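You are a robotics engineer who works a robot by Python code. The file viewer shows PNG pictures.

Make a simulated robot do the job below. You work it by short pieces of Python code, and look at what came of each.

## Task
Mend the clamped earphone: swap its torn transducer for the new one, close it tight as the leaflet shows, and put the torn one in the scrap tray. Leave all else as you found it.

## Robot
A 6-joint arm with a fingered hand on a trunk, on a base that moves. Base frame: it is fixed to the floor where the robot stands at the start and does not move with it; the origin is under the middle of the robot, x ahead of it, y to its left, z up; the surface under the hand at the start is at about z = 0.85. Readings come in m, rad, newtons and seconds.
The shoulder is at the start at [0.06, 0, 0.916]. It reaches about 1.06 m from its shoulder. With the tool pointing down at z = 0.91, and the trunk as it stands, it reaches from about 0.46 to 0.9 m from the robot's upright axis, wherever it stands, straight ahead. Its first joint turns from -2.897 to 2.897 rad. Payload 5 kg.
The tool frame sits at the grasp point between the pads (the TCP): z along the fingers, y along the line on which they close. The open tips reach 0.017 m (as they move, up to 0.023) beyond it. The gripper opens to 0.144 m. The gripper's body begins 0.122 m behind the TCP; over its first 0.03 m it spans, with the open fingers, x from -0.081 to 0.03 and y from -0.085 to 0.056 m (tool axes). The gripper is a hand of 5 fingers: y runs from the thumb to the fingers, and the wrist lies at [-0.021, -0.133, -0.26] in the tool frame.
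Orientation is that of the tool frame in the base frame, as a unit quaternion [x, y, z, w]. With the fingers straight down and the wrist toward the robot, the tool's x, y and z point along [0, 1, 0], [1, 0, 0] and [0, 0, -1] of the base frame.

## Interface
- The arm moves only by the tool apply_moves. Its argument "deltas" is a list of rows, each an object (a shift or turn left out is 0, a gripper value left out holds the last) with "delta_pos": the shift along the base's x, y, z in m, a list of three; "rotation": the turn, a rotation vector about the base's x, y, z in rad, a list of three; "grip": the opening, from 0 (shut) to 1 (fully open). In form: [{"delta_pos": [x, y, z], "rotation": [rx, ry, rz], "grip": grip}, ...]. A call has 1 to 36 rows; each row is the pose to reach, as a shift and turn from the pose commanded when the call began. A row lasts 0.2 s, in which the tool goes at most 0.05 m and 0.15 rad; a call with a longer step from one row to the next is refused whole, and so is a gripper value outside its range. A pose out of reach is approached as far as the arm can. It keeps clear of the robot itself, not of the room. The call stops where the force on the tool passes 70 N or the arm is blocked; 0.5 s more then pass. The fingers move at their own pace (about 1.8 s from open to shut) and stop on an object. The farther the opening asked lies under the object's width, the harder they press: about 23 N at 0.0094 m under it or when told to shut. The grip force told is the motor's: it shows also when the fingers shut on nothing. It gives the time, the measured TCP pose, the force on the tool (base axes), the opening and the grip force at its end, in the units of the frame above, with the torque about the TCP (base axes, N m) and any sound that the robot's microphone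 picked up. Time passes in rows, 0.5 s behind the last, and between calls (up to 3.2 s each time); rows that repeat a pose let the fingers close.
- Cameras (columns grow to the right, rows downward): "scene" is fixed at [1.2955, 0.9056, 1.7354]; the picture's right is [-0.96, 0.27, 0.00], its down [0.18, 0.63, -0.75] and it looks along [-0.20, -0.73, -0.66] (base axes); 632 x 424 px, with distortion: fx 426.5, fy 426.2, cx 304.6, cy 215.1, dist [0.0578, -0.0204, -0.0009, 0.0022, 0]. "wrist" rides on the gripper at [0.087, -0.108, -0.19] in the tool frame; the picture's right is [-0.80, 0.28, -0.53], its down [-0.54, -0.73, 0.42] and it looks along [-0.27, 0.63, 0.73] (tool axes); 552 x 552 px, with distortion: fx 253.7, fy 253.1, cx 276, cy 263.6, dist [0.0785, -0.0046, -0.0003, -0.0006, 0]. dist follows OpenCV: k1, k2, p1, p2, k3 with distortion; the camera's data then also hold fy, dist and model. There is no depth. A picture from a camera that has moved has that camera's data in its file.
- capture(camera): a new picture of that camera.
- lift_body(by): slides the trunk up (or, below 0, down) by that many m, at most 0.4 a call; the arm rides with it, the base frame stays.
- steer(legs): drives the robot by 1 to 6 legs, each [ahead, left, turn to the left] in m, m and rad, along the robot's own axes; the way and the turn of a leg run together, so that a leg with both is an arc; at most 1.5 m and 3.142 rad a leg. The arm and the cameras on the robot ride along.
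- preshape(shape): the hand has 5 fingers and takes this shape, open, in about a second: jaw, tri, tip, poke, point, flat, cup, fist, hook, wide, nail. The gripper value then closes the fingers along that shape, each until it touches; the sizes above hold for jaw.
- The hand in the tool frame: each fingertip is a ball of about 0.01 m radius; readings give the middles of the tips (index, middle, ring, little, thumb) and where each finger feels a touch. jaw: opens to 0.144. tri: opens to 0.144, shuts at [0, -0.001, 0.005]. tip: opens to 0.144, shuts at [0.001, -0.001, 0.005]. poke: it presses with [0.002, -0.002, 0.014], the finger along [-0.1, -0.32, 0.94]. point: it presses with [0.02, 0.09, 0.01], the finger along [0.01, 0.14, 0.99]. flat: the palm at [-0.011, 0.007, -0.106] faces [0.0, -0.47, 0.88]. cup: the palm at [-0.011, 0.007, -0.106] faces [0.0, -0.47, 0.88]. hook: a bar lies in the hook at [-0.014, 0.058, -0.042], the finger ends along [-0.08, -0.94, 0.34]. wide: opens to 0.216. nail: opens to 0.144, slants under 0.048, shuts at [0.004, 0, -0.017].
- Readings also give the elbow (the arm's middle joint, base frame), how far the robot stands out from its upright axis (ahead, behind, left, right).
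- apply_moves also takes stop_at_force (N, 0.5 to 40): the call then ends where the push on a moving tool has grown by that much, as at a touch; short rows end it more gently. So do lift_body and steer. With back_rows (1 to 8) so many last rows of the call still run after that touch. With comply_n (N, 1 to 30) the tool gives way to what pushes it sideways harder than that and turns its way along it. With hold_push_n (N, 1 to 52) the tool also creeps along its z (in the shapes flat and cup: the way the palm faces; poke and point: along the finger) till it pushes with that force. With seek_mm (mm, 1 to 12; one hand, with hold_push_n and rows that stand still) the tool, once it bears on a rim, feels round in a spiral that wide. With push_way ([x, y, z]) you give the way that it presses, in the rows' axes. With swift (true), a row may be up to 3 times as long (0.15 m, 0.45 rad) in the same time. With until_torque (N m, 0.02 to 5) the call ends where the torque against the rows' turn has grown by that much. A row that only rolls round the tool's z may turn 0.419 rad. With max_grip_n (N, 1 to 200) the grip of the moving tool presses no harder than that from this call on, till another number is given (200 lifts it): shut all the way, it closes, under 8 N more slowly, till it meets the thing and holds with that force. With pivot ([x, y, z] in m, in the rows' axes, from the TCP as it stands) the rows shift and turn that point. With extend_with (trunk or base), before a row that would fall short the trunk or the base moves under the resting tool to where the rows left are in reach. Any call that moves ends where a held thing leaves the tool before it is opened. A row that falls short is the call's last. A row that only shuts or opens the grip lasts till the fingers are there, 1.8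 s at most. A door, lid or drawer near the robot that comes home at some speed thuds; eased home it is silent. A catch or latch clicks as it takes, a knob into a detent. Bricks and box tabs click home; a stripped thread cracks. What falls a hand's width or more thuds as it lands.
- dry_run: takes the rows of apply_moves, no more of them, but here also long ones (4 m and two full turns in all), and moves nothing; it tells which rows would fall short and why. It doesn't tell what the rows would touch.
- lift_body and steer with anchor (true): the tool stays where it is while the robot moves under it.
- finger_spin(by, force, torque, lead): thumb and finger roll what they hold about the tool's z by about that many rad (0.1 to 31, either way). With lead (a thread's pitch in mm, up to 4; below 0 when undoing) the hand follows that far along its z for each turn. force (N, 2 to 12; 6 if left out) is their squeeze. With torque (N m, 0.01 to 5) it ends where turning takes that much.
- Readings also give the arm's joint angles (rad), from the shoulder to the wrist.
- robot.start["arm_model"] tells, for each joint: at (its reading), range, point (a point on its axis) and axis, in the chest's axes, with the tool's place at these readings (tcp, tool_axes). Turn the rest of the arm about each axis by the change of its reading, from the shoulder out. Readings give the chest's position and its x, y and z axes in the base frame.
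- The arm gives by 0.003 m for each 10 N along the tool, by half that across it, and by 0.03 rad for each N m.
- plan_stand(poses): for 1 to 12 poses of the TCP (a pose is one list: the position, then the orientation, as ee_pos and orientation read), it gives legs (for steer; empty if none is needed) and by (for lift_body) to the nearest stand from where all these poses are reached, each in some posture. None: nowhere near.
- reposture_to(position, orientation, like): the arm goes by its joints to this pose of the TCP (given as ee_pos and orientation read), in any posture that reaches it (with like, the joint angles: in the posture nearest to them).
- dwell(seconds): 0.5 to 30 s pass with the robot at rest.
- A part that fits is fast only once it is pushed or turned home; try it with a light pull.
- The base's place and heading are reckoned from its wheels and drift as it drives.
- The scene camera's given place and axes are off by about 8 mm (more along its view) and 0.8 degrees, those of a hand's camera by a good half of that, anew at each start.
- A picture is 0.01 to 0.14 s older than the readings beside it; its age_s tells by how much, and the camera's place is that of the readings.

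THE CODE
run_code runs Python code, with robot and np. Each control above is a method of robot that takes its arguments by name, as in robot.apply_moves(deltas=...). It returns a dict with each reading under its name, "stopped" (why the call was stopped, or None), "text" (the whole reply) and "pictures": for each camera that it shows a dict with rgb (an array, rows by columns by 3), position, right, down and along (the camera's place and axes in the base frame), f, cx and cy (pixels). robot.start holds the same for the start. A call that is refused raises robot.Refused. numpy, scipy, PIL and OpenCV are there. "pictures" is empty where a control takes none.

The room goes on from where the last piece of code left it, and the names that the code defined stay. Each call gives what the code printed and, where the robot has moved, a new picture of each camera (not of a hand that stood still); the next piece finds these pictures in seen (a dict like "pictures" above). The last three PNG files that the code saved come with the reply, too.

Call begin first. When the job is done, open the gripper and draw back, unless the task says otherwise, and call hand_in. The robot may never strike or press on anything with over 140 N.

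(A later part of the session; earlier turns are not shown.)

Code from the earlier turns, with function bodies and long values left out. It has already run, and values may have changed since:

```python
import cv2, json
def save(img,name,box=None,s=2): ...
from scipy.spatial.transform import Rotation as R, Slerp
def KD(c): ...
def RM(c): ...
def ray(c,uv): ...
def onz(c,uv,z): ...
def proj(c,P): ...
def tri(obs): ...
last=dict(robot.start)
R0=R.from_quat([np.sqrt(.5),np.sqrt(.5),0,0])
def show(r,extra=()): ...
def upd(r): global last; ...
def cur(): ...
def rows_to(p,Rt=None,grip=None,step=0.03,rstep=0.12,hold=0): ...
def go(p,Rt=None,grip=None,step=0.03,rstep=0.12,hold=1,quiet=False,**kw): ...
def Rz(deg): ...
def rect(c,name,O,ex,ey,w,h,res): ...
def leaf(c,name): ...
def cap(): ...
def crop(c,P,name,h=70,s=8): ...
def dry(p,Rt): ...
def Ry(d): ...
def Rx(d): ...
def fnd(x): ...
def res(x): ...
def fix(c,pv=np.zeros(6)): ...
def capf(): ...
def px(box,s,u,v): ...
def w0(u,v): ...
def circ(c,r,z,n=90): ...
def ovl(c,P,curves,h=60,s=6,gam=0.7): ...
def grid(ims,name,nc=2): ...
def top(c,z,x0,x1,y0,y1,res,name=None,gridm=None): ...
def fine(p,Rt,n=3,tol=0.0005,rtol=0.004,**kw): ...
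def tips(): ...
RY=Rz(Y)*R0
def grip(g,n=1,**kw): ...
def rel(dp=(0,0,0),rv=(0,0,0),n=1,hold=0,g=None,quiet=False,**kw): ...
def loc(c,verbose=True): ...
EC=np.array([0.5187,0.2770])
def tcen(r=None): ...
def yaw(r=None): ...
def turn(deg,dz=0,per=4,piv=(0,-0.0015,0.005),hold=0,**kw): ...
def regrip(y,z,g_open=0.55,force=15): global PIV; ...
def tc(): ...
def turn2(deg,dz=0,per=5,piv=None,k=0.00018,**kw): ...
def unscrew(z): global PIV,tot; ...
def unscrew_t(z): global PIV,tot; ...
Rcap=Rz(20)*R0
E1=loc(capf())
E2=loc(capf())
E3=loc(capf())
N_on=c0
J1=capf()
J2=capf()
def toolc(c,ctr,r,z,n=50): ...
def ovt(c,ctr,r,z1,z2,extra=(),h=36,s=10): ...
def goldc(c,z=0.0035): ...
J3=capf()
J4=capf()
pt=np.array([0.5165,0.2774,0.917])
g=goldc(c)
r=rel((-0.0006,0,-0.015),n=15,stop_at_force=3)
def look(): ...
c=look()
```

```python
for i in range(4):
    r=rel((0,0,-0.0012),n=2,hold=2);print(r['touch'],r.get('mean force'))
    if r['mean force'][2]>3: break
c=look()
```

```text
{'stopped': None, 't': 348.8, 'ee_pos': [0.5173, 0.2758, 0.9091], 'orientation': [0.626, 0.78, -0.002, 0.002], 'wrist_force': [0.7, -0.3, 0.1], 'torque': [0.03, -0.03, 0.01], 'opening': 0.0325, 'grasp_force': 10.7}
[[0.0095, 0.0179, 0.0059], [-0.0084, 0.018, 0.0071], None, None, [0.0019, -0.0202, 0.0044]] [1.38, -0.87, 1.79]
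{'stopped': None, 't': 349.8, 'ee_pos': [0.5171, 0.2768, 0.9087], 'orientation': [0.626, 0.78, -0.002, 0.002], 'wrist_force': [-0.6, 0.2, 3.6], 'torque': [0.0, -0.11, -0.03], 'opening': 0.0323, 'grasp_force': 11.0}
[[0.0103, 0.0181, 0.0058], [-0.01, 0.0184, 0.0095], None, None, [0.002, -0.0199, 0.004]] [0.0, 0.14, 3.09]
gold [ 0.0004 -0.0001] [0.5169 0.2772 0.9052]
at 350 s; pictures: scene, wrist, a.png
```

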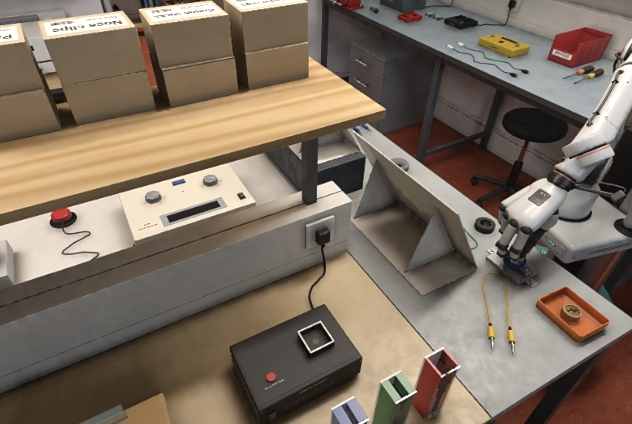

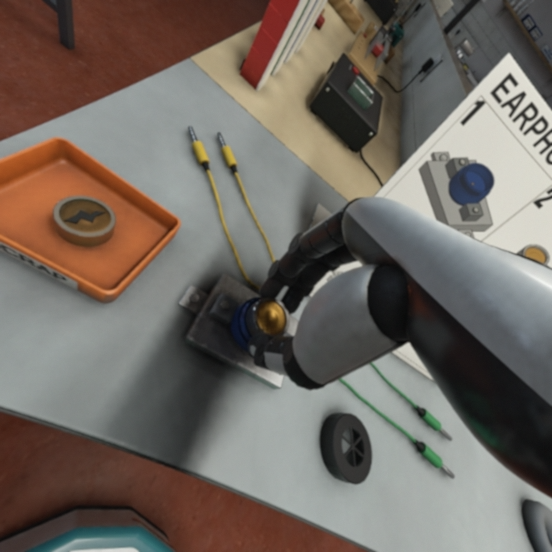

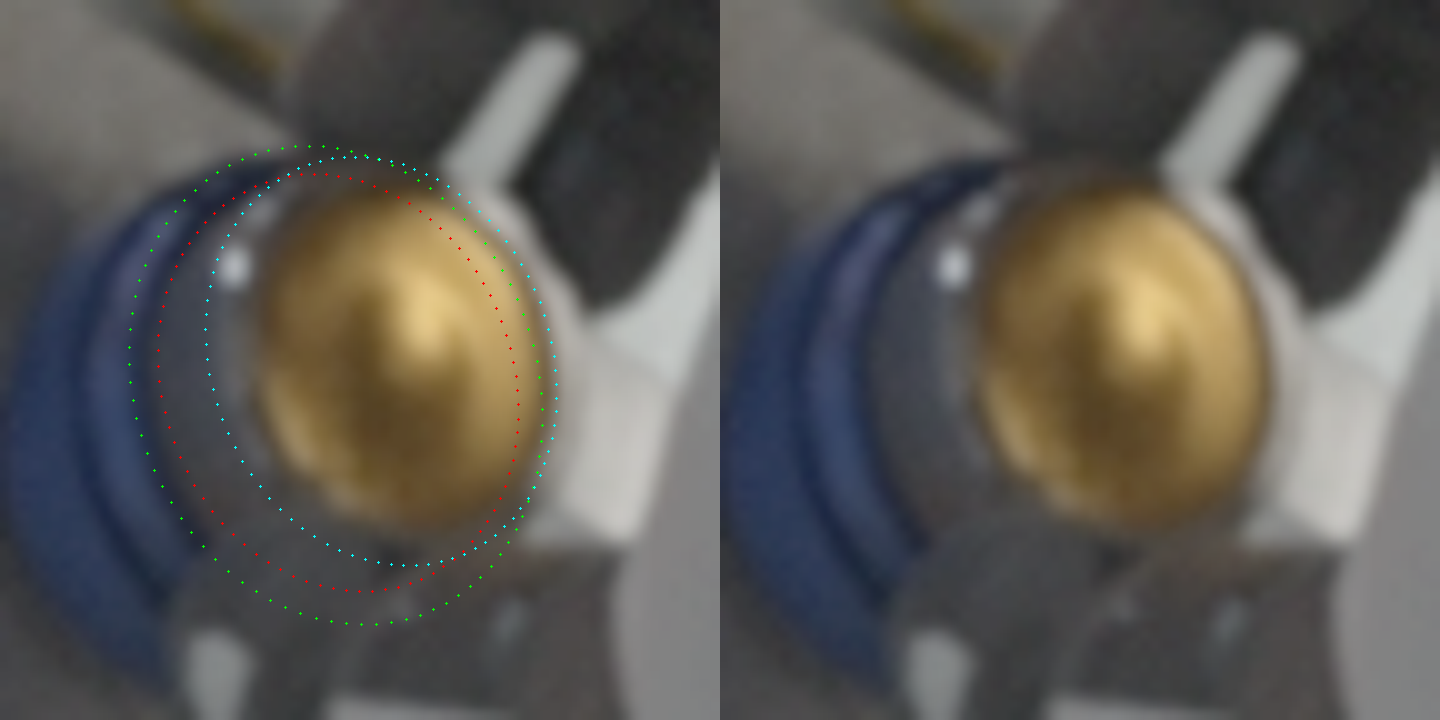

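```python
r=rel(g=0.33,hold=3)
c=look()
rel((0,0,0.05),n=5)
go([0.48,0.21,0.96],Rz(10)*R0,hold=3);K1=capf()
go([0.52,0.27,0.97],Rz(5)*Ry(-22)*R0,grip=0.2,hold=3);K2=capf()
cv=[circ(EC,.0195,.900,40),circ(EC,.0235,.892,40),circ(EC,.0267,.883,40)]
grid([ovl(c,[*EC,.89],cv,h=45,s=8) for c in (E2,E3,K1,K2)],'b.png')
```

```text
{'stopped': None, 't': 351.6, 'ee_pos': [0.5169, 0.2763, 0.9076], 'orientation': [0.626, 0.78, -0.003, 0.001], 'wrist_force': [-0.2, 0.2, 0.5], 'torque': [0.02, -0.02, -0.06], 'opening': 0.0473, 'grasp_force': 0.0}
gold [0.0014 0.0001] [0.5167 0.2777 0.9041]
{'stopped': None, 't': 353.1, 'ee_pos': [0.5157, 0.2779, 0.9571], 'orientation': [0.626, 0.78, -0.003, 0.001], 'wrist_force': [0.7, 0.4, -0.7], 'torque': [0.02, 0.02, -0.03], 'opening': 0.0473, 'grasp_force': 0.0}
{'stopped': None, 't': 354.3, 'ee_pos': [0.4788, 0.2092, 0.9588], 'orientation': [0.644, 0.765, 0.001, 0.0], 'wrist_force': [-0.2, -0.4, 0.1], 'torque': [0.0, 0.0, 0.02], 'opening': 0.0477, 'grasp_force': 0.1}
{'stopped': None, 't': 355.8, 'ee_pos': [0.5238, 0.2687, 0.9693], 'orientation': [0.661, 0.725, 0.142, 0.128], 'wrist_force': [0.6, -1.3, -0.1], 'torque': [0.01, 0.03, -0.02], 'opening': 0.029, 'grasp_force': 0.1}
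at 356 s; pictures: scene, wrist, a.png, b.png
```

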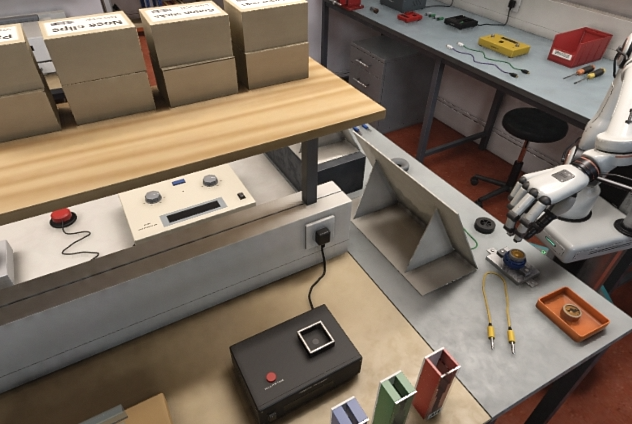

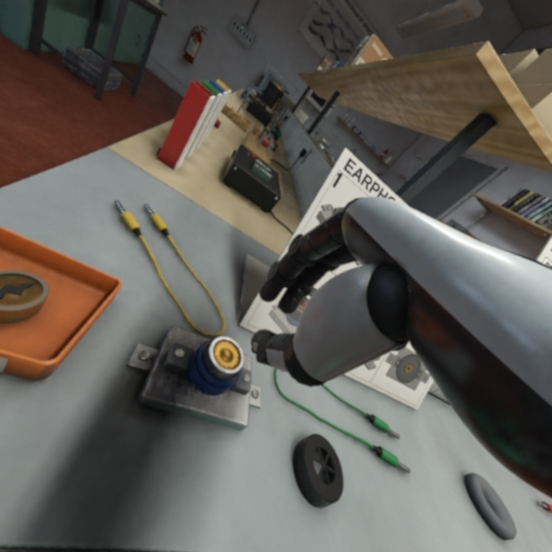

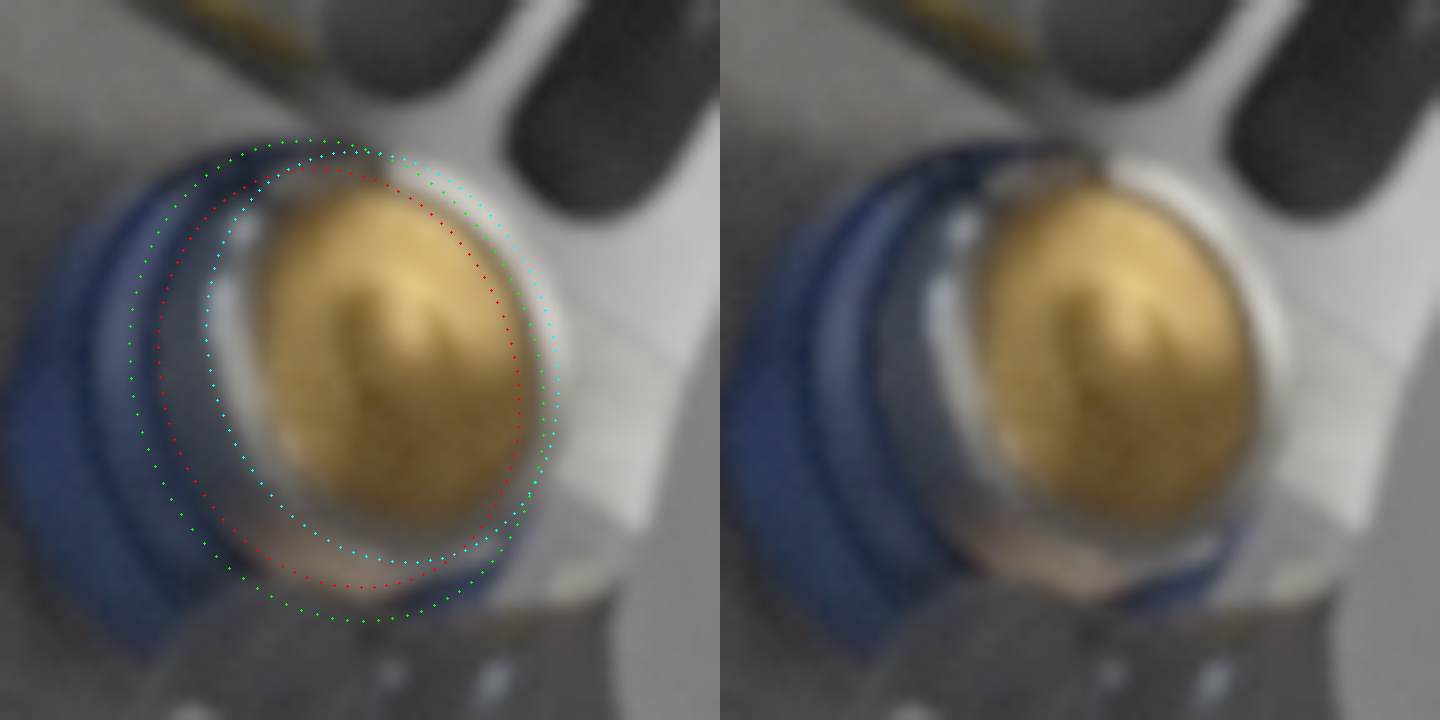

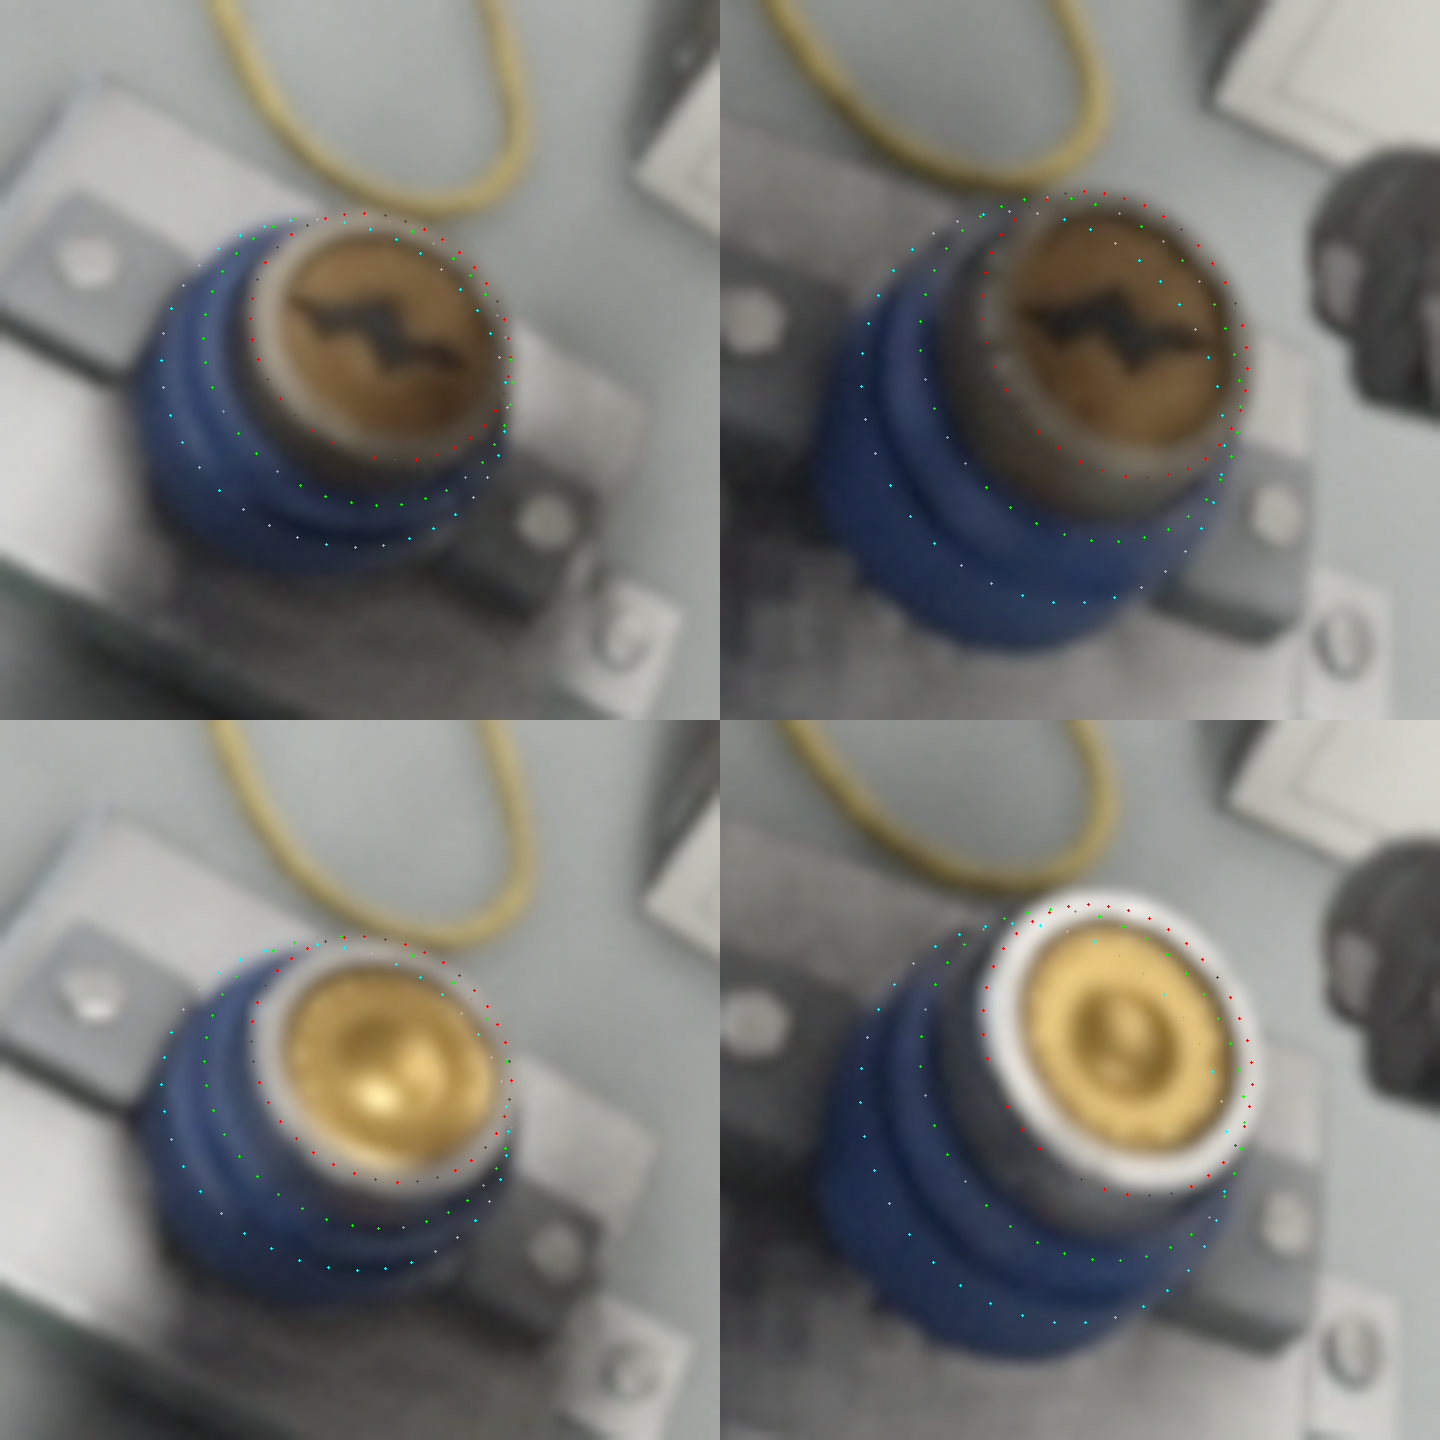

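```python
CP=np.array([0.4895,0.1165])
go([0.50,0.20,0.96],Rcap,grip=0.54,hold=0,quiet=True)
go([0.49,0.118,0.91],Rcap,hold=3);c=capf()
grid([top(c,.869,CP[0]-.04,CP[0]+.04,CP[1]-.04,CP[1]+.04,.00012,gridm=.01),top(E1,.869,CP[0]-.04,CP[0]+.04,CP[1]-.04,CP[1]+.04,.00012,gridm=.01)],'a.png')
```

```text
{'stopped': None, 't': 358.5, 'ee_pos': [0.4901, 0.1152, 0.9106], 'orientation': [0.572, 0.82, 0.0, -0.001], 'wrist_force': [0.1, -0.2, -0.3], 'torque': [0.02, -0.03, 0.0], 'opening': 0.0758, 'grasp_force': 0.0}
at 359 s; pictures: scene, wrist, a.png
```

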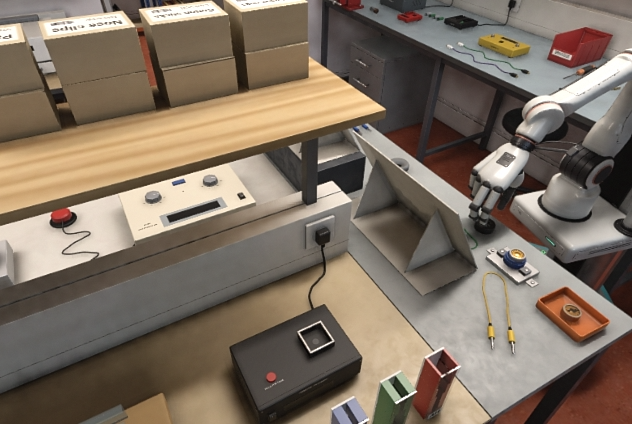

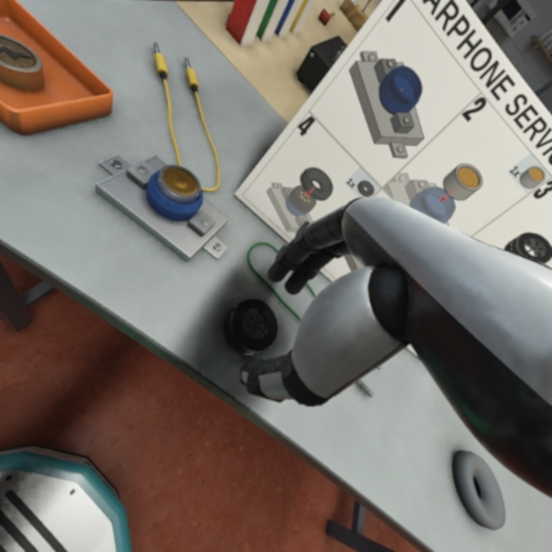

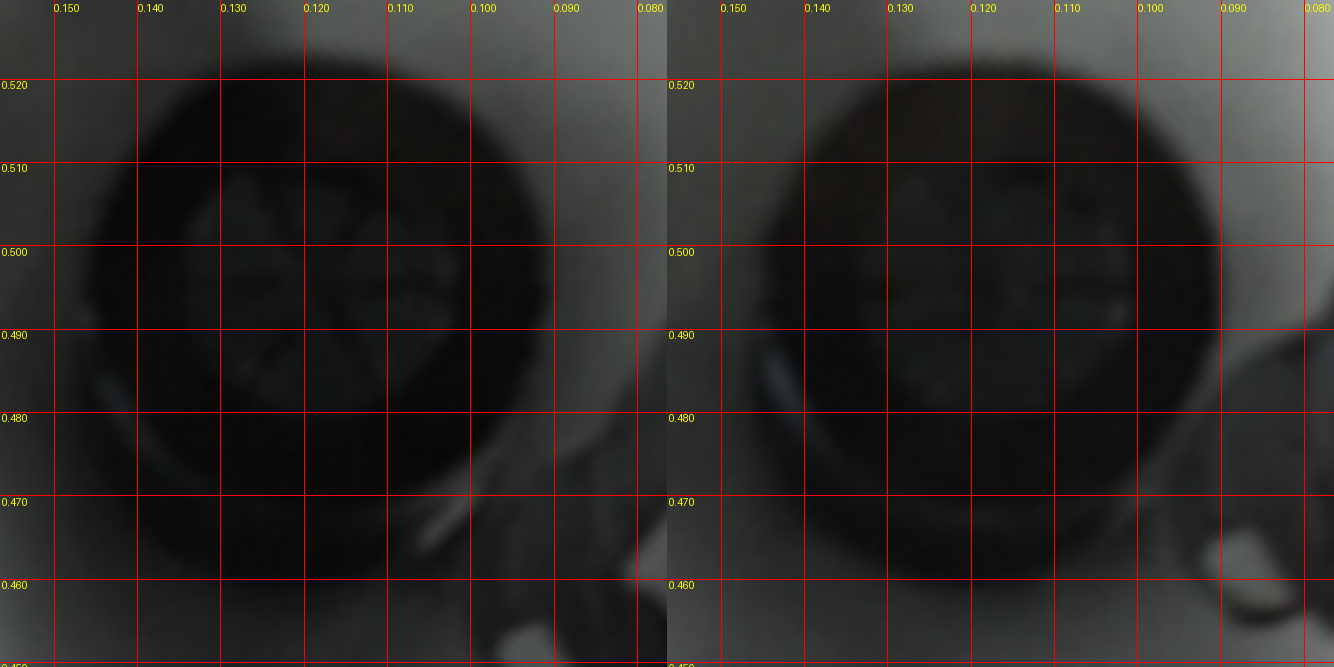

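```python
pt=np.array([0.495,0.118,0.8675])
go(pt+[0,0,.025],Rcap,grip=0.49,hold=2,quiet=True)
r=go(pt,Rcap,step=0.004,stop_at_force=3)
fine(pt,Rcap,n=1,tol=0.0015,rtol=0.012)
r=grip(0.0,5,max_grip_n=7);r=grip(0.0,2,max_grip_n=15);print(r['touch'],r.get('mean force'),tc())
Pcap2=cur();c1=capf()
r=rel((0,0,0.075),n=8,hold=2);print(r['touch'])
c2=capf()
grid([ovt(c,(0,-0.001),.0273,-.002,.0175,h=45,s=8) for c in (c1,c2)],'a.png')
```

```text
{'stopped': "stopped in row 7: the force on the tool changed by as much as was asked; the commanded pose now lies on the row's line, as far along as the tool got", 't': 362.2, 'ee_pos': [0.4956, 0.1157, 0.8666], 'orientation': [0.576, 0.817, 0.0, 0.001], 'wrist_force': [0.5, -0.6, 1.9], 'torque': [0.02, -0.04, 0.0], 'opening': 0.0709, 'grasp_force': 0.0}
err [1.6 0.9 0.7] [-0.4913  2.786   3.5562] [-0.5, -0.5, 0.2]
{'stopped': None, 't': 364.9, 'ee_pos': [0.4967, 0.1184, 0.8682], 'orientation': [0.572, 0.82, -0.001, -0.001], 'wrist_force': [0.5, 0.3, 1.0], 'torque': [-0.05, 0.01, -0.03], 'opening': 0.0484, 'grasp_force': 6.9}
{'stopped': None, 't': 365.5, 'ee_pos': [0.4967, 0.1185, 0.868], 'orientation': [0.572, 0.82, -0.001, -0.001], 'wrist_force': [1.2, -0.3, 0.3], 'torque': [0.01, 0.0, 0.02], 'opening': 0.0479, 'grasp_force': 15.2}
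[[0.0086, 0.026, 0.0062], [-0.011, 0.0261, 0.0055], None, None, [-0.0012, -0.0288, 0.0034]] [0.29, -0.02, 0.47] [-0.0012 -0.0005  0.005 ]
{'stopped': None, 't': 367.6, 'ee_pos': [0.4944, 0.1173, 0.9435], 'orientation': [0.572, 0.82, -0.001, -0.001], 'wrist_force': [0.2, 0.5, -0.4], 'torque': [-0.02, -0.03, -0.01], 'opening': 0.0477, 'grasp_force': 15.6}
[[0.01, 0.0248, 0.006], [-0.0093, 0.0259, 0.0058], None, None, [-0.0002, -0.0284, 0.0044]]
at 368 s; pictures: scene, wrist, a.png
```

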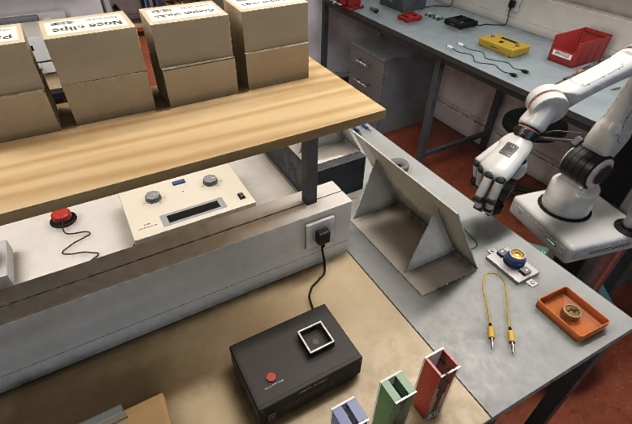

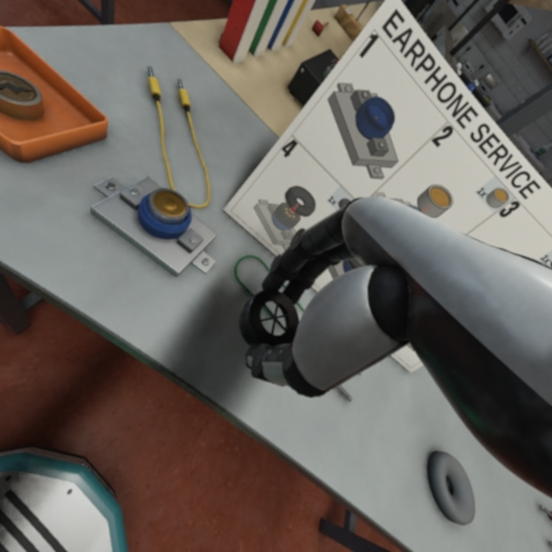

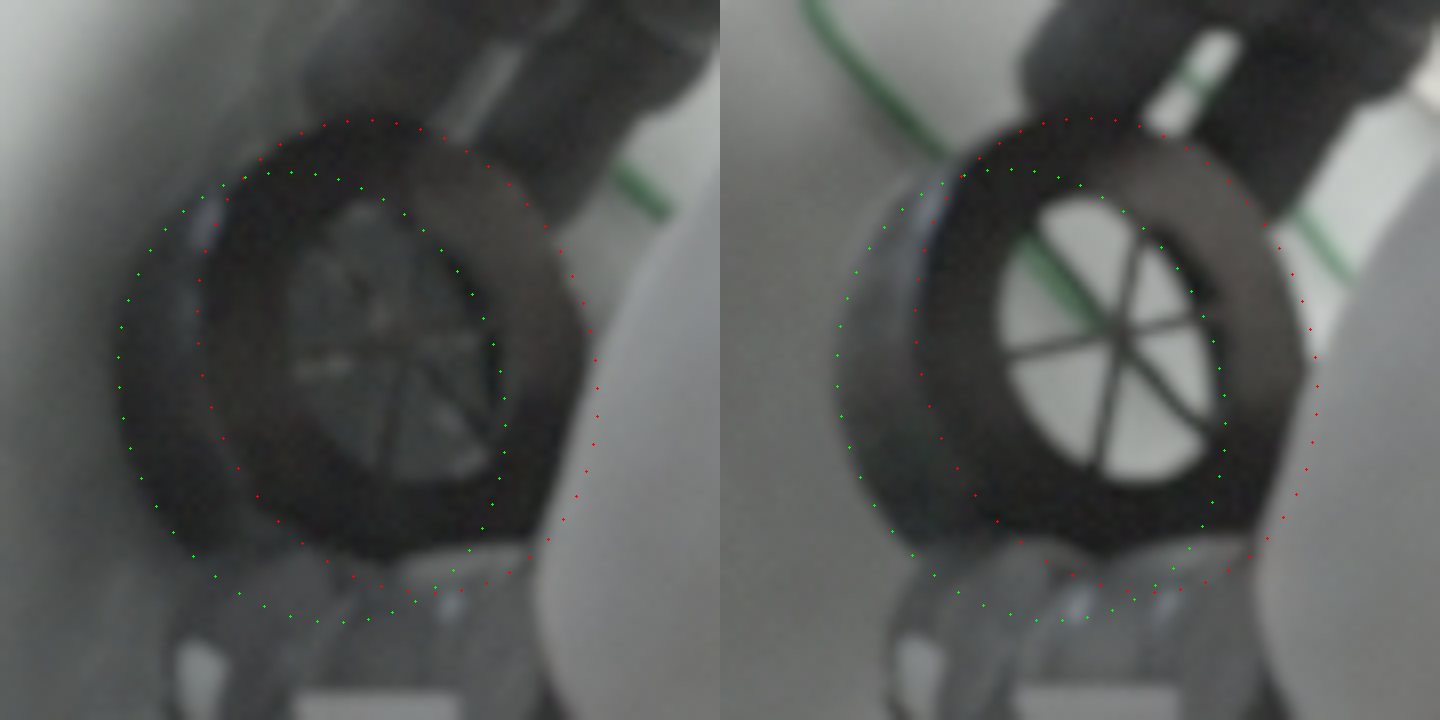

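```python
Rt=Rz(45)*R0
pt=np.r_[0.5180,0.2769,0.925]+Rt.apply([0,0.001,0])
go(pt+[0,0,.02],Rt,step=0.02,hold=1,quiet=True)
go(pt,Rt,step=0.005,hold=2)
def look2():
    c=capf()
    grid([ovl(c,[*EC,.90],[circ(EC,.0235,.892),circ(EC,.0267,.883),toolc(c,(0,-.001),.0273,.0175),toolc(c,(0,-.001),.0273,-.002)],h=45,s=8,gam=.55),ovl(c,[*EC,.90],[],h=45,s=8,gam=.55)],'a.png',2);return c
c=look2();print(tc())
```

```text
{'stopped': None, 't': 372.2, 'ee_pos': [0.5188, 0.2757, 0.925], 'orientation': [0.383, 0.924, 0.001, 0.0], 'wrist_force': [0.3, 0.4, -0.3], 'torque': [-0.04, -0.02, 0.0], 'opening': 0.0477, 'grasp_force': 15.1}
[-0.0001 -0.0007  0.005 ]
at 372 s; pictures: scene, wrist, a.png
```

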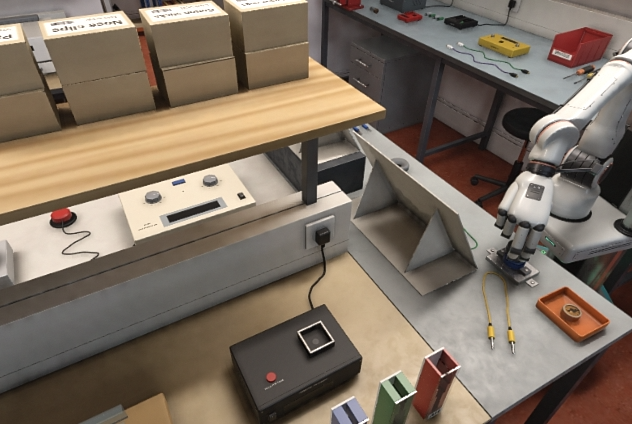

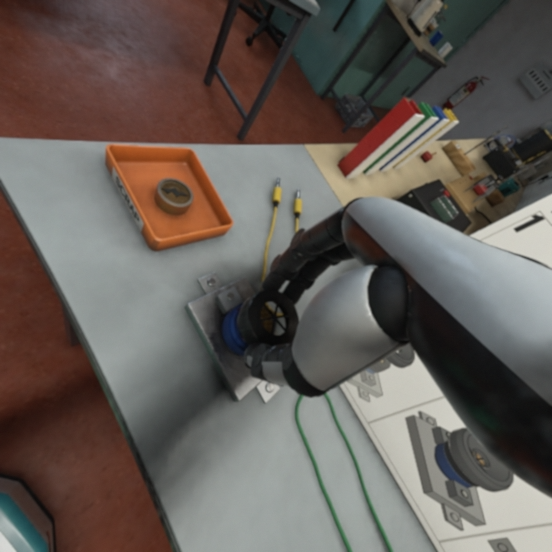

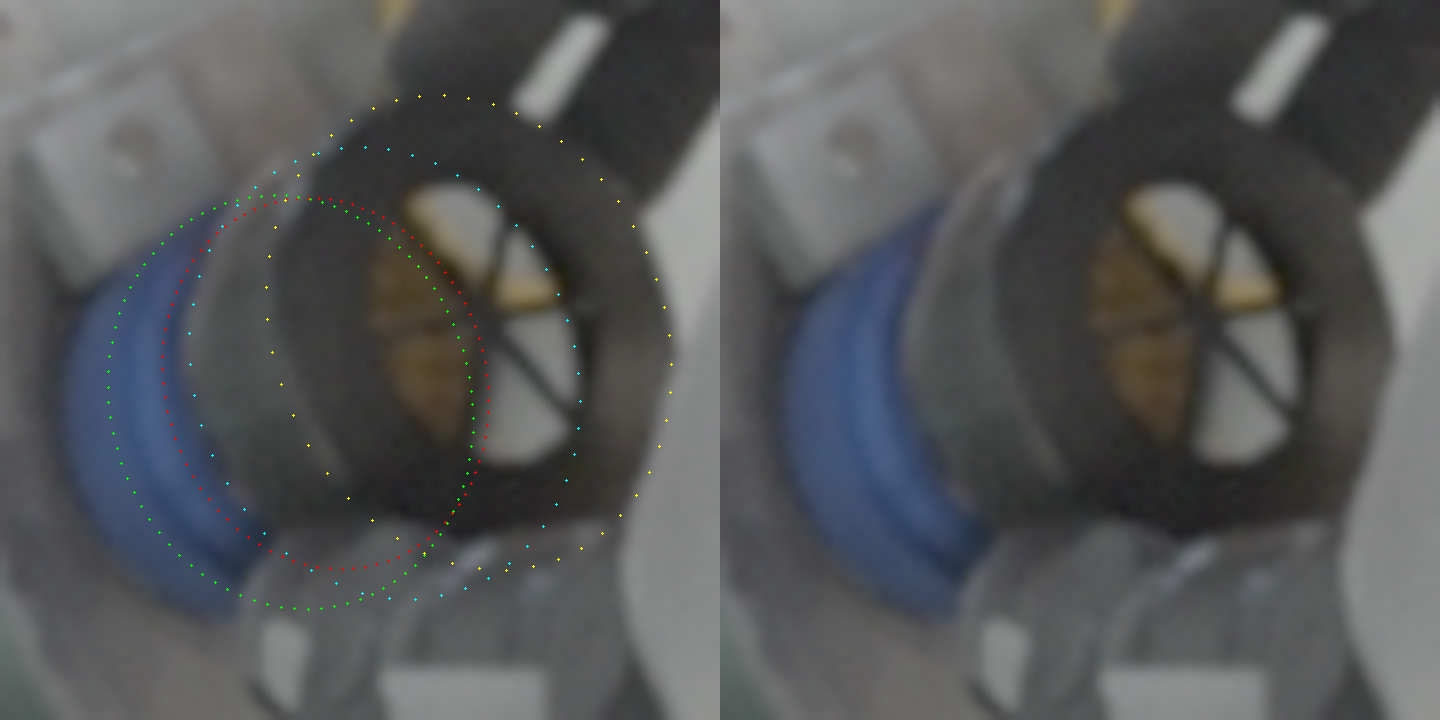

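```python
rel((-0.0004,0.002,-0.004),n=3,hold=2)
r=rel((0,0,-0.018),n=18,stop_at_force=3);print(r['touch'])
c=look2()
```

```text
{'stopped': None, 't': 373.3, 'ee_pos': [0.5182, 0.2783, 0.921], 'orientation': [0.385, 0.923, -0.001, 0.0], 'wrist_force': [0.3, -0.4, 0.2], 'torque': [-0.01, 0.01, -0.04], 'opening': 0.0477, 'grasp_force': 15.0}
{'stopped': "stopped in row 13: the force on the tool changed by as much as was asked; the commanded pose now lies on the row's line, as far along as the tool got", 't': 376.5, 'ee_pos': [0.5187, 0.2771, 0.9109], 'orientation': [0.385, 0.923, -0.001, 0.0], 'wrist_force': [0.0, 0.3, -0.2], 'torque': [-0.01, 0.02, 0.03], 'opening': 0.0474, 'grasp_force': 15.1}
[[0.0097, 0.0244, 0.0064], [-0.0118, 0.0255, 0.0062], None, None, [0.0001, -0.0288, 0.0037]]
at 377 s; pictures: scene, wrist, a.png
```

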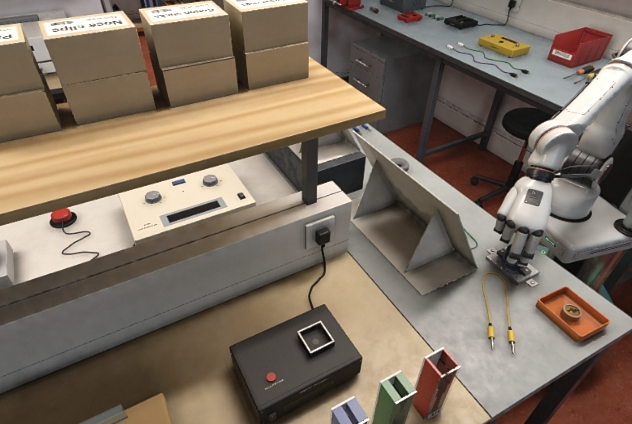

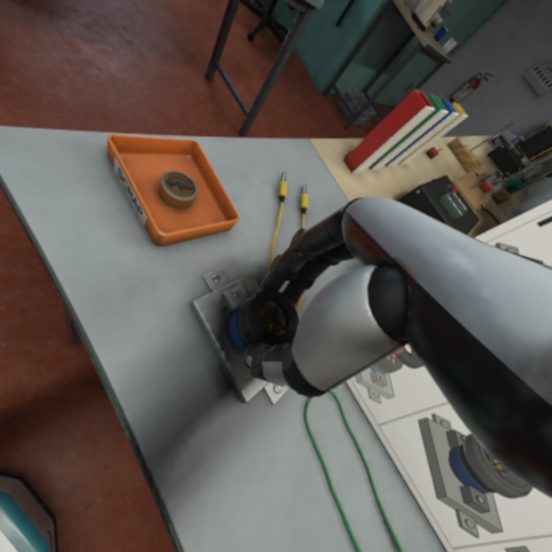

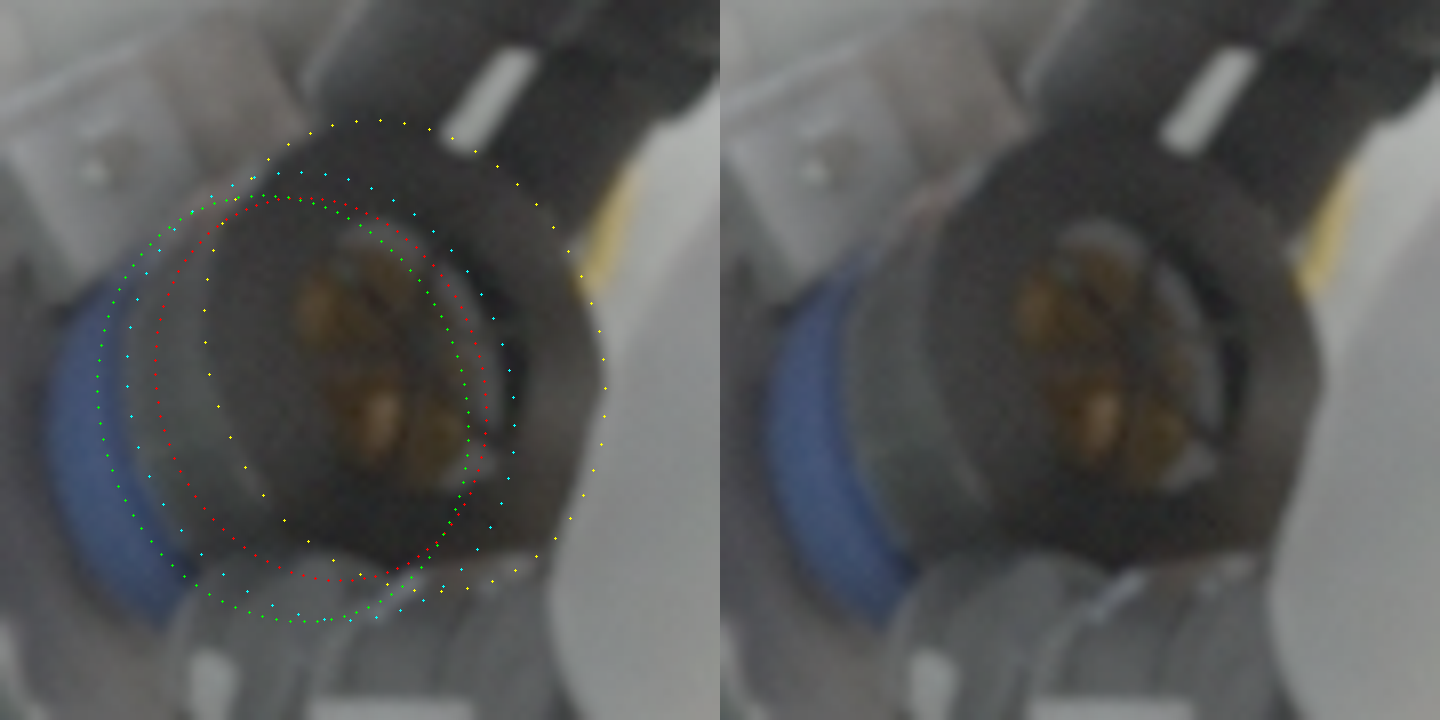

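```python
r=upd(robot.apply_moves(deltas=[{}]*5,hold_push_n=5,seek_mm=3));print(r['text'])
c=look2()
```

```text
t: 393.3
ee_pos: [0.5166, 0.279, 0.9066]
orientation: [0.384, 0.923, -0.001, 0.0]
wrist_force: [-2.4, -1.5, 6.0]
mean force: [-0.45, -0.14, 3.5]
torque: [-0.04, 0.05, 0.04]
opening: 0.0461
grasp_force: 14.8
shape: tri
fingertips: [[0.012, 0.0308, 0.0051], [-0.0125, 0.0316, 0.0063], [-0.0349, -0.0062, -0.0923], [-0.0521, -0.0083, -0.1002], [0.0007, -0.0389, 0.0047]]
touch: [[0.0089, 0.0248, 0.0056], [-0.0122, 0.0257, 0.0064], -, -, [0.0007, -0.0298, 0.0048]]
joint angles: [-0.421, -0.066, 0.0, 1.986, 0.171, 0.747, -0.784]
elbow: [0.0749, 0.0047, 1.2714]
joints allow a turn about the tool's z of: [2.967, -1.745]
the tool went since the first touch: [-0.0008, 0.0008, -0.0028]
trunk travel left (down, up): [-0.325, 0.265]
robot x, y, heading: [-0.0005, -0.001, 0.001]
stands out: [0.603, 0.319, 0.346, 0.319]
chest position: [-0.0008, 0.0002, 0.916]
chest axes: [[1.0, 0.0, -0.0002], [0.0, 1.0, -0.0007], [0.0002, 0.0007, 1.0]]
at 393 s; pictures: scene, wrist, a.png
```

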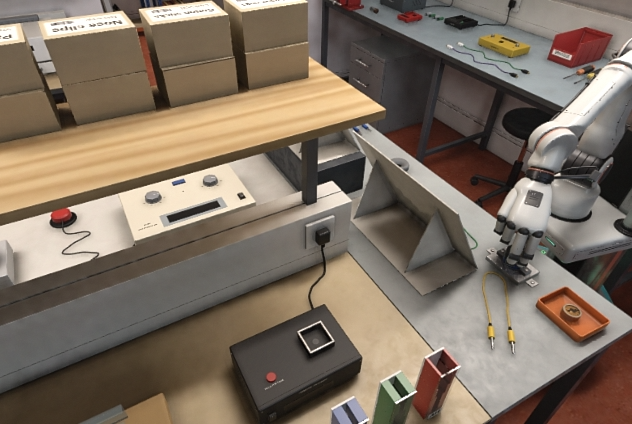

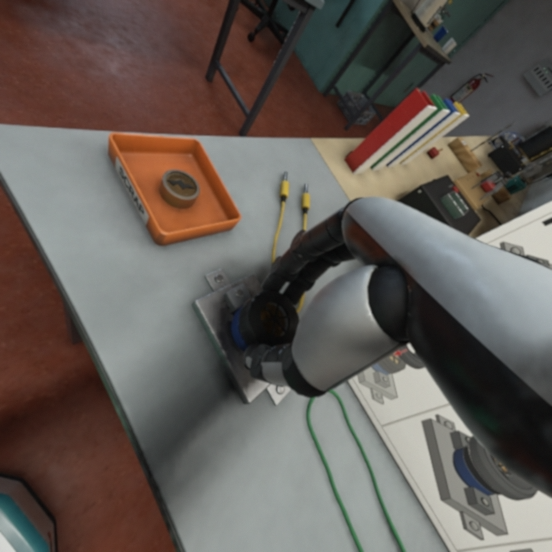

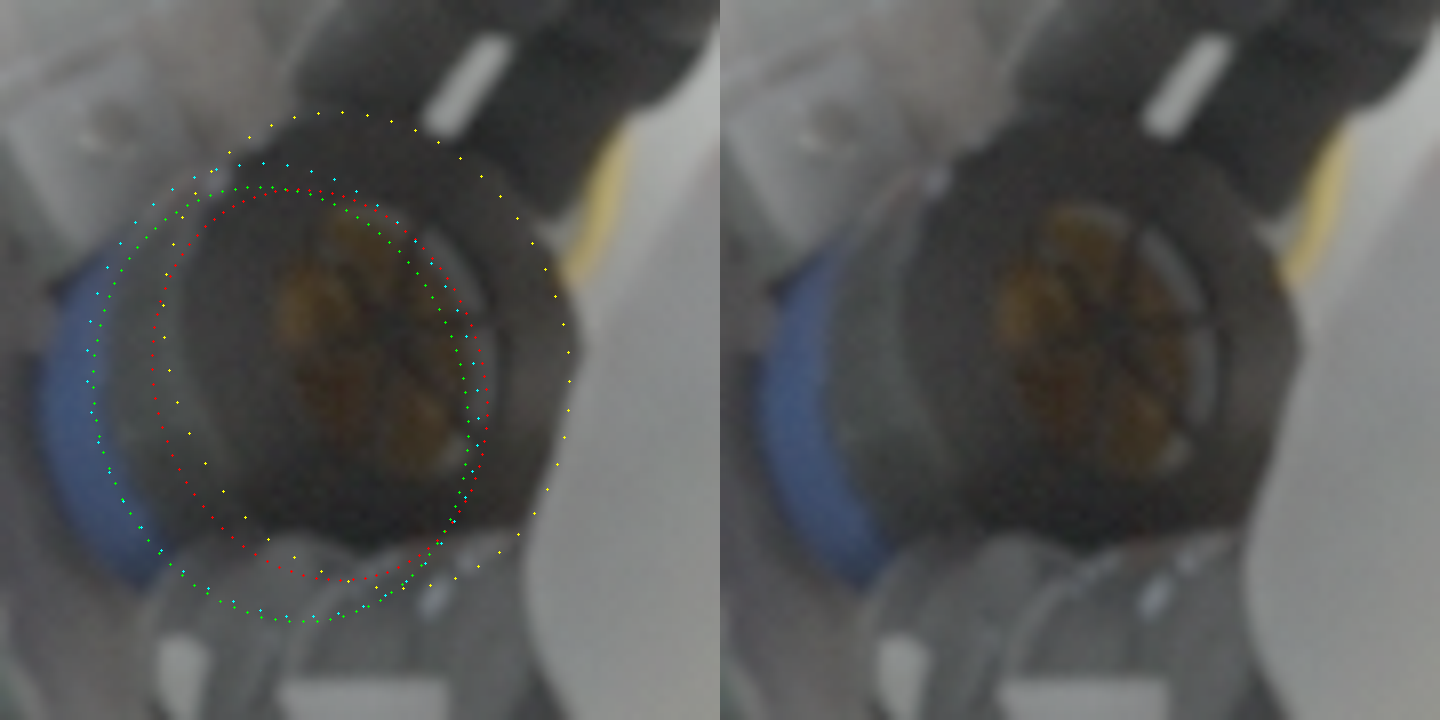

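```python
PIV=tc();print(PIV)
def turn3(deg,push=4,tq=0.25,per=5):
    r=turn2(deg,per=per,hold_push_n=push,until_torque=tq)
    return r
for i in range(3):
    r=turn3(15)
    if r['stopped']:break
ystart=yaw();print('--- CW')
for i in range(8):
    r=turn3(-15)
    if r['stopped'] or np.linalg.norm(r['wrist_force'])>12:break
done=ystart-yaw();print(done)
```

```text
[-0.0009 -0.0013  0.005 ]
{'stopped': 'stopped in row 3: the torque grew by the amount asked; the commanded pose is now the measured one', 't': 394.6, 'ee_pos': [0.5161, 0.2787, 0.907], 'orientation': [0.296, 0.955, -0.005, -0.001], 'wrist_force': [-3.1, 0.4, 2.1], 'torque': [-0.02, -0.03, -0.33], 'opening': 0.0449, 'grasp_force': 15.0}
yaw 55.6 p [0.5161, 0.2787, 0.907] F [-3.1, 0.4, 2.1] T [-0.02, -0.03, -0.33] op 0.0449 15.0
--- CW
yaw 41.2 p [0.5153, 0.2789, 0.9069] F [-5.4, 2.4, 3.2] T [0.03, -0.05, 0.01] op 0.0459 14.7
yaw 26.2 p [0.5166, 0.2796, 0.9062] F [-3.7, 2.8, 2.8] T [-0.04, 0.03, 0.02] op 0.047 14.6
yaw 11.2 p [0.5169, 0.2798, 0.9065] F [1.7, -0.7, 4.0] T [-0.03, -0.09, 0.03] op 0.0456 15.1
yaw -3.6 p [0.5185, 0.2798, 0.9072] F [-1.7, 1.0, 4.0] T [0.0, 0.01, -0.02] op 0.0455 14.7
yaw -18.4 p [0.5187, 0.2797, 0.907] F [0.3, 0.3, 4.9] T [0.04, -0.08, 0.01] op 0.0451 15.6
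yaw -33.5 p [0.5185, 0.2789, 0.9069] F [0.5, -1.2, 6.3] T [-0.05, 0.0, 0.01] op 0.0451 14.9
yaw -48.6 p [0.5187, 0.2784, 0.907] F [1.0, -0.9, 3.6] T [-0.06, -0.07, -0.01] op 0.0449 14.8
yaw -63.7 p [0.5179, 0.278, 0.9069] F [1.7, -2.1, 5.8] T [-0.1, -0.03, 0.02] op 0.0451 14.7
119.20820651074277
at 403 s; pictures: scene, wrist
```

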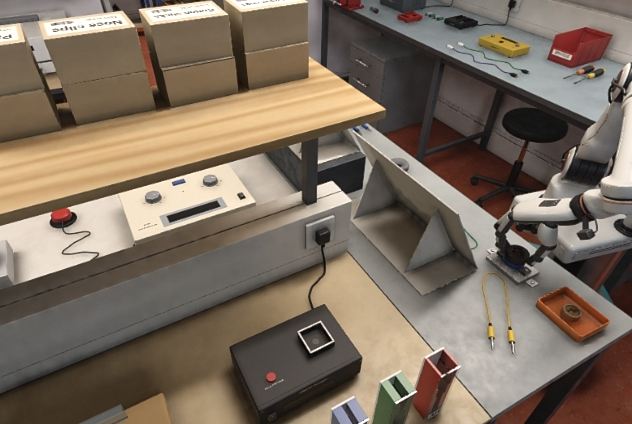

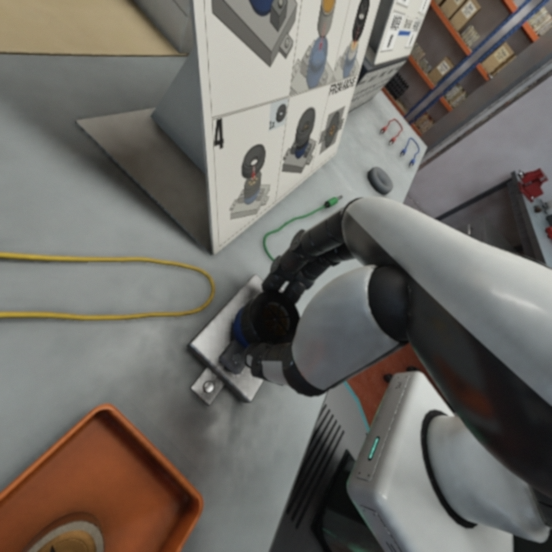

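```python
r=rel((0,0,0.0015),n=1,hold=2);print(r['mean force'])
r=rel((0,0,0.005),n=5,hold=1,stop_at_force=4)
```

```text
{'stopped': None, 't': 403.4, 'ee_pos': [0.5178, 0.2779, 0.9072], 'orientation': [0.974, 0.228, -0.001, 0.0], 'wrist_force': [2.5, -1.8, 2.1], 'torque': [-0.05, -0.02, 0.02], 'opening': 0.0447, 'grasp_force': 14.7}
[2.49, -0.98, 1.82]
{'stopped': "stopped in row 5: the force on the tool changed by as much as was asked; the commanded pose now lies on the row's line, as far along as the tool got", 't': 404.9, 'ee_pos': [0.518, 0.2768, 0.9084], 'orientation': [0.973, 0.229, -0.002, 0.003], 'wrist_force': [1.6, -1.6, -0.4], 'torque': [0.01, -0.04, 0.0], 'opening': 0.0449, 'grasp_force': 15.0}
at 405 s; pictures: scene, wrist
```

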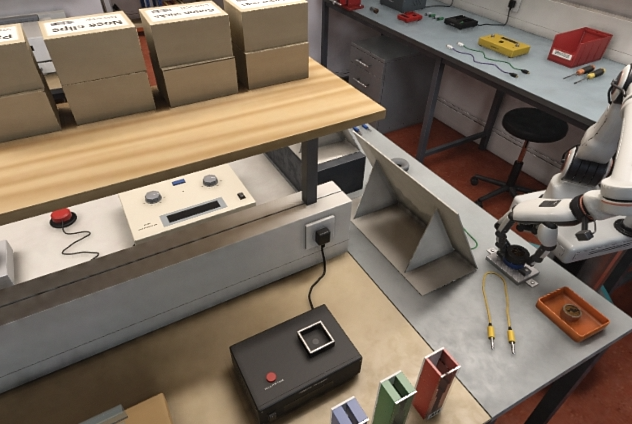

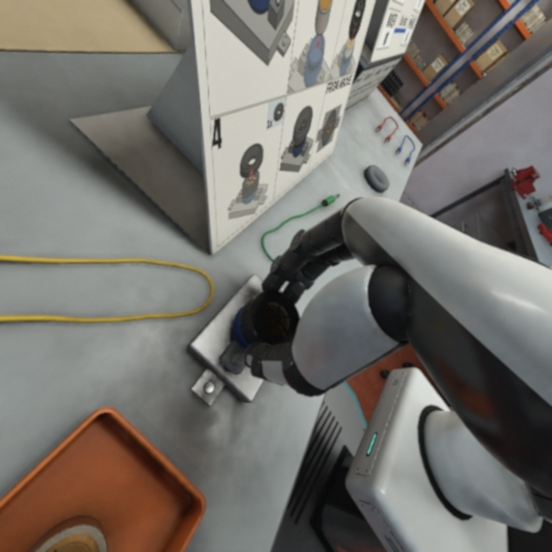

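```python
def screw(z,tq=0.2,n=6):
    global done,PIV
    regrip(90,z);y0=yaw();PIV=tc()
    for i in range(n):
        fz=last['wrist_force'][2]
        r=turn2(-20,dz=-0.0005 if fz<1 else (-0.0001 if fz<4 else 0.0003),until_torque=tq)
        if r['stopped'] or np.linalg.norm(r['wrist_force'])>12:break
    done+=y0-yaw();print('done',done)
    return r
r=screw(0.905)
if not r['stopped']:
    r=rel((0,0,0.007),n=7,hold=1,stop_at_force=6)
```

```text
err [ 0.1  0.2 -0.7] [-4.      2.     -7.9999] [0.5, -0.2, 0.4]
grip 0.0485 15.3 [0.02, 0.25, 0.11] [[0.011, 0.0246, 0.0067], [-0.0111, 0.0252, 0.0047], None, None, [0.0005, -0.0296, 0.0037]]
piv [-0.0001 -0.0024  0.005 ]
yaw 69.5 p [0.5176, 0.2786, 0.9041] F [2.1, -0.4, -0.2] T [0.01, -0.02, 0.04] op 0.0467 14.8
yaw 49.7 p [0.5188, 0.2769, 0.9061] F [2.5, -1.0, 2.3] T [0.02, -0.03, 0.05] op 0.0463 15.7
yaw 29.7 p [0.519, 0.2765, 0.906] F [-0.6, -3.1, 2.5] T [-0.05, 0.06, 0.05] op 0.0463 14.6
yaw 9.5 p [0.5189, 0.2772, 0.9045] F [-1.5, -1.6, 0.2] T [0.01, 0.03, 0.05] op 0.0461 15.3
yaw -10.3 p [0.5187, 0.2757, 0.9041] F [-1.9, -0.9, 4.3] T [-0.02, -0.01, 0.02] op 0.0461 14.5
yaw -30.2 p [0.5168, 0.2736, 0.904] F [-1.0, -0.7, 2.6] T [-0.02, 0.09, 0.04] op 0.0461 15.1
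done 238.7899144589281
{'stopped': "stopped in row 6: the force on the tool changed by as much as was asked; the commanded pose now lies on the row's line, as far along as the tool got", 't': 423.1, 'ee_pos': [0.5168, 0.2735, 0.9044], 'orientation': [0.868, 0.496, 0.001, -0.001], 'wrist_force': [-1.7, -0.1, 0.3], 'torque': [0.0, 0.02, 0.02], 'opening': 0.0454, 'grasp_force': 14.9}
at 423 s; pictures: scene, wrist
```

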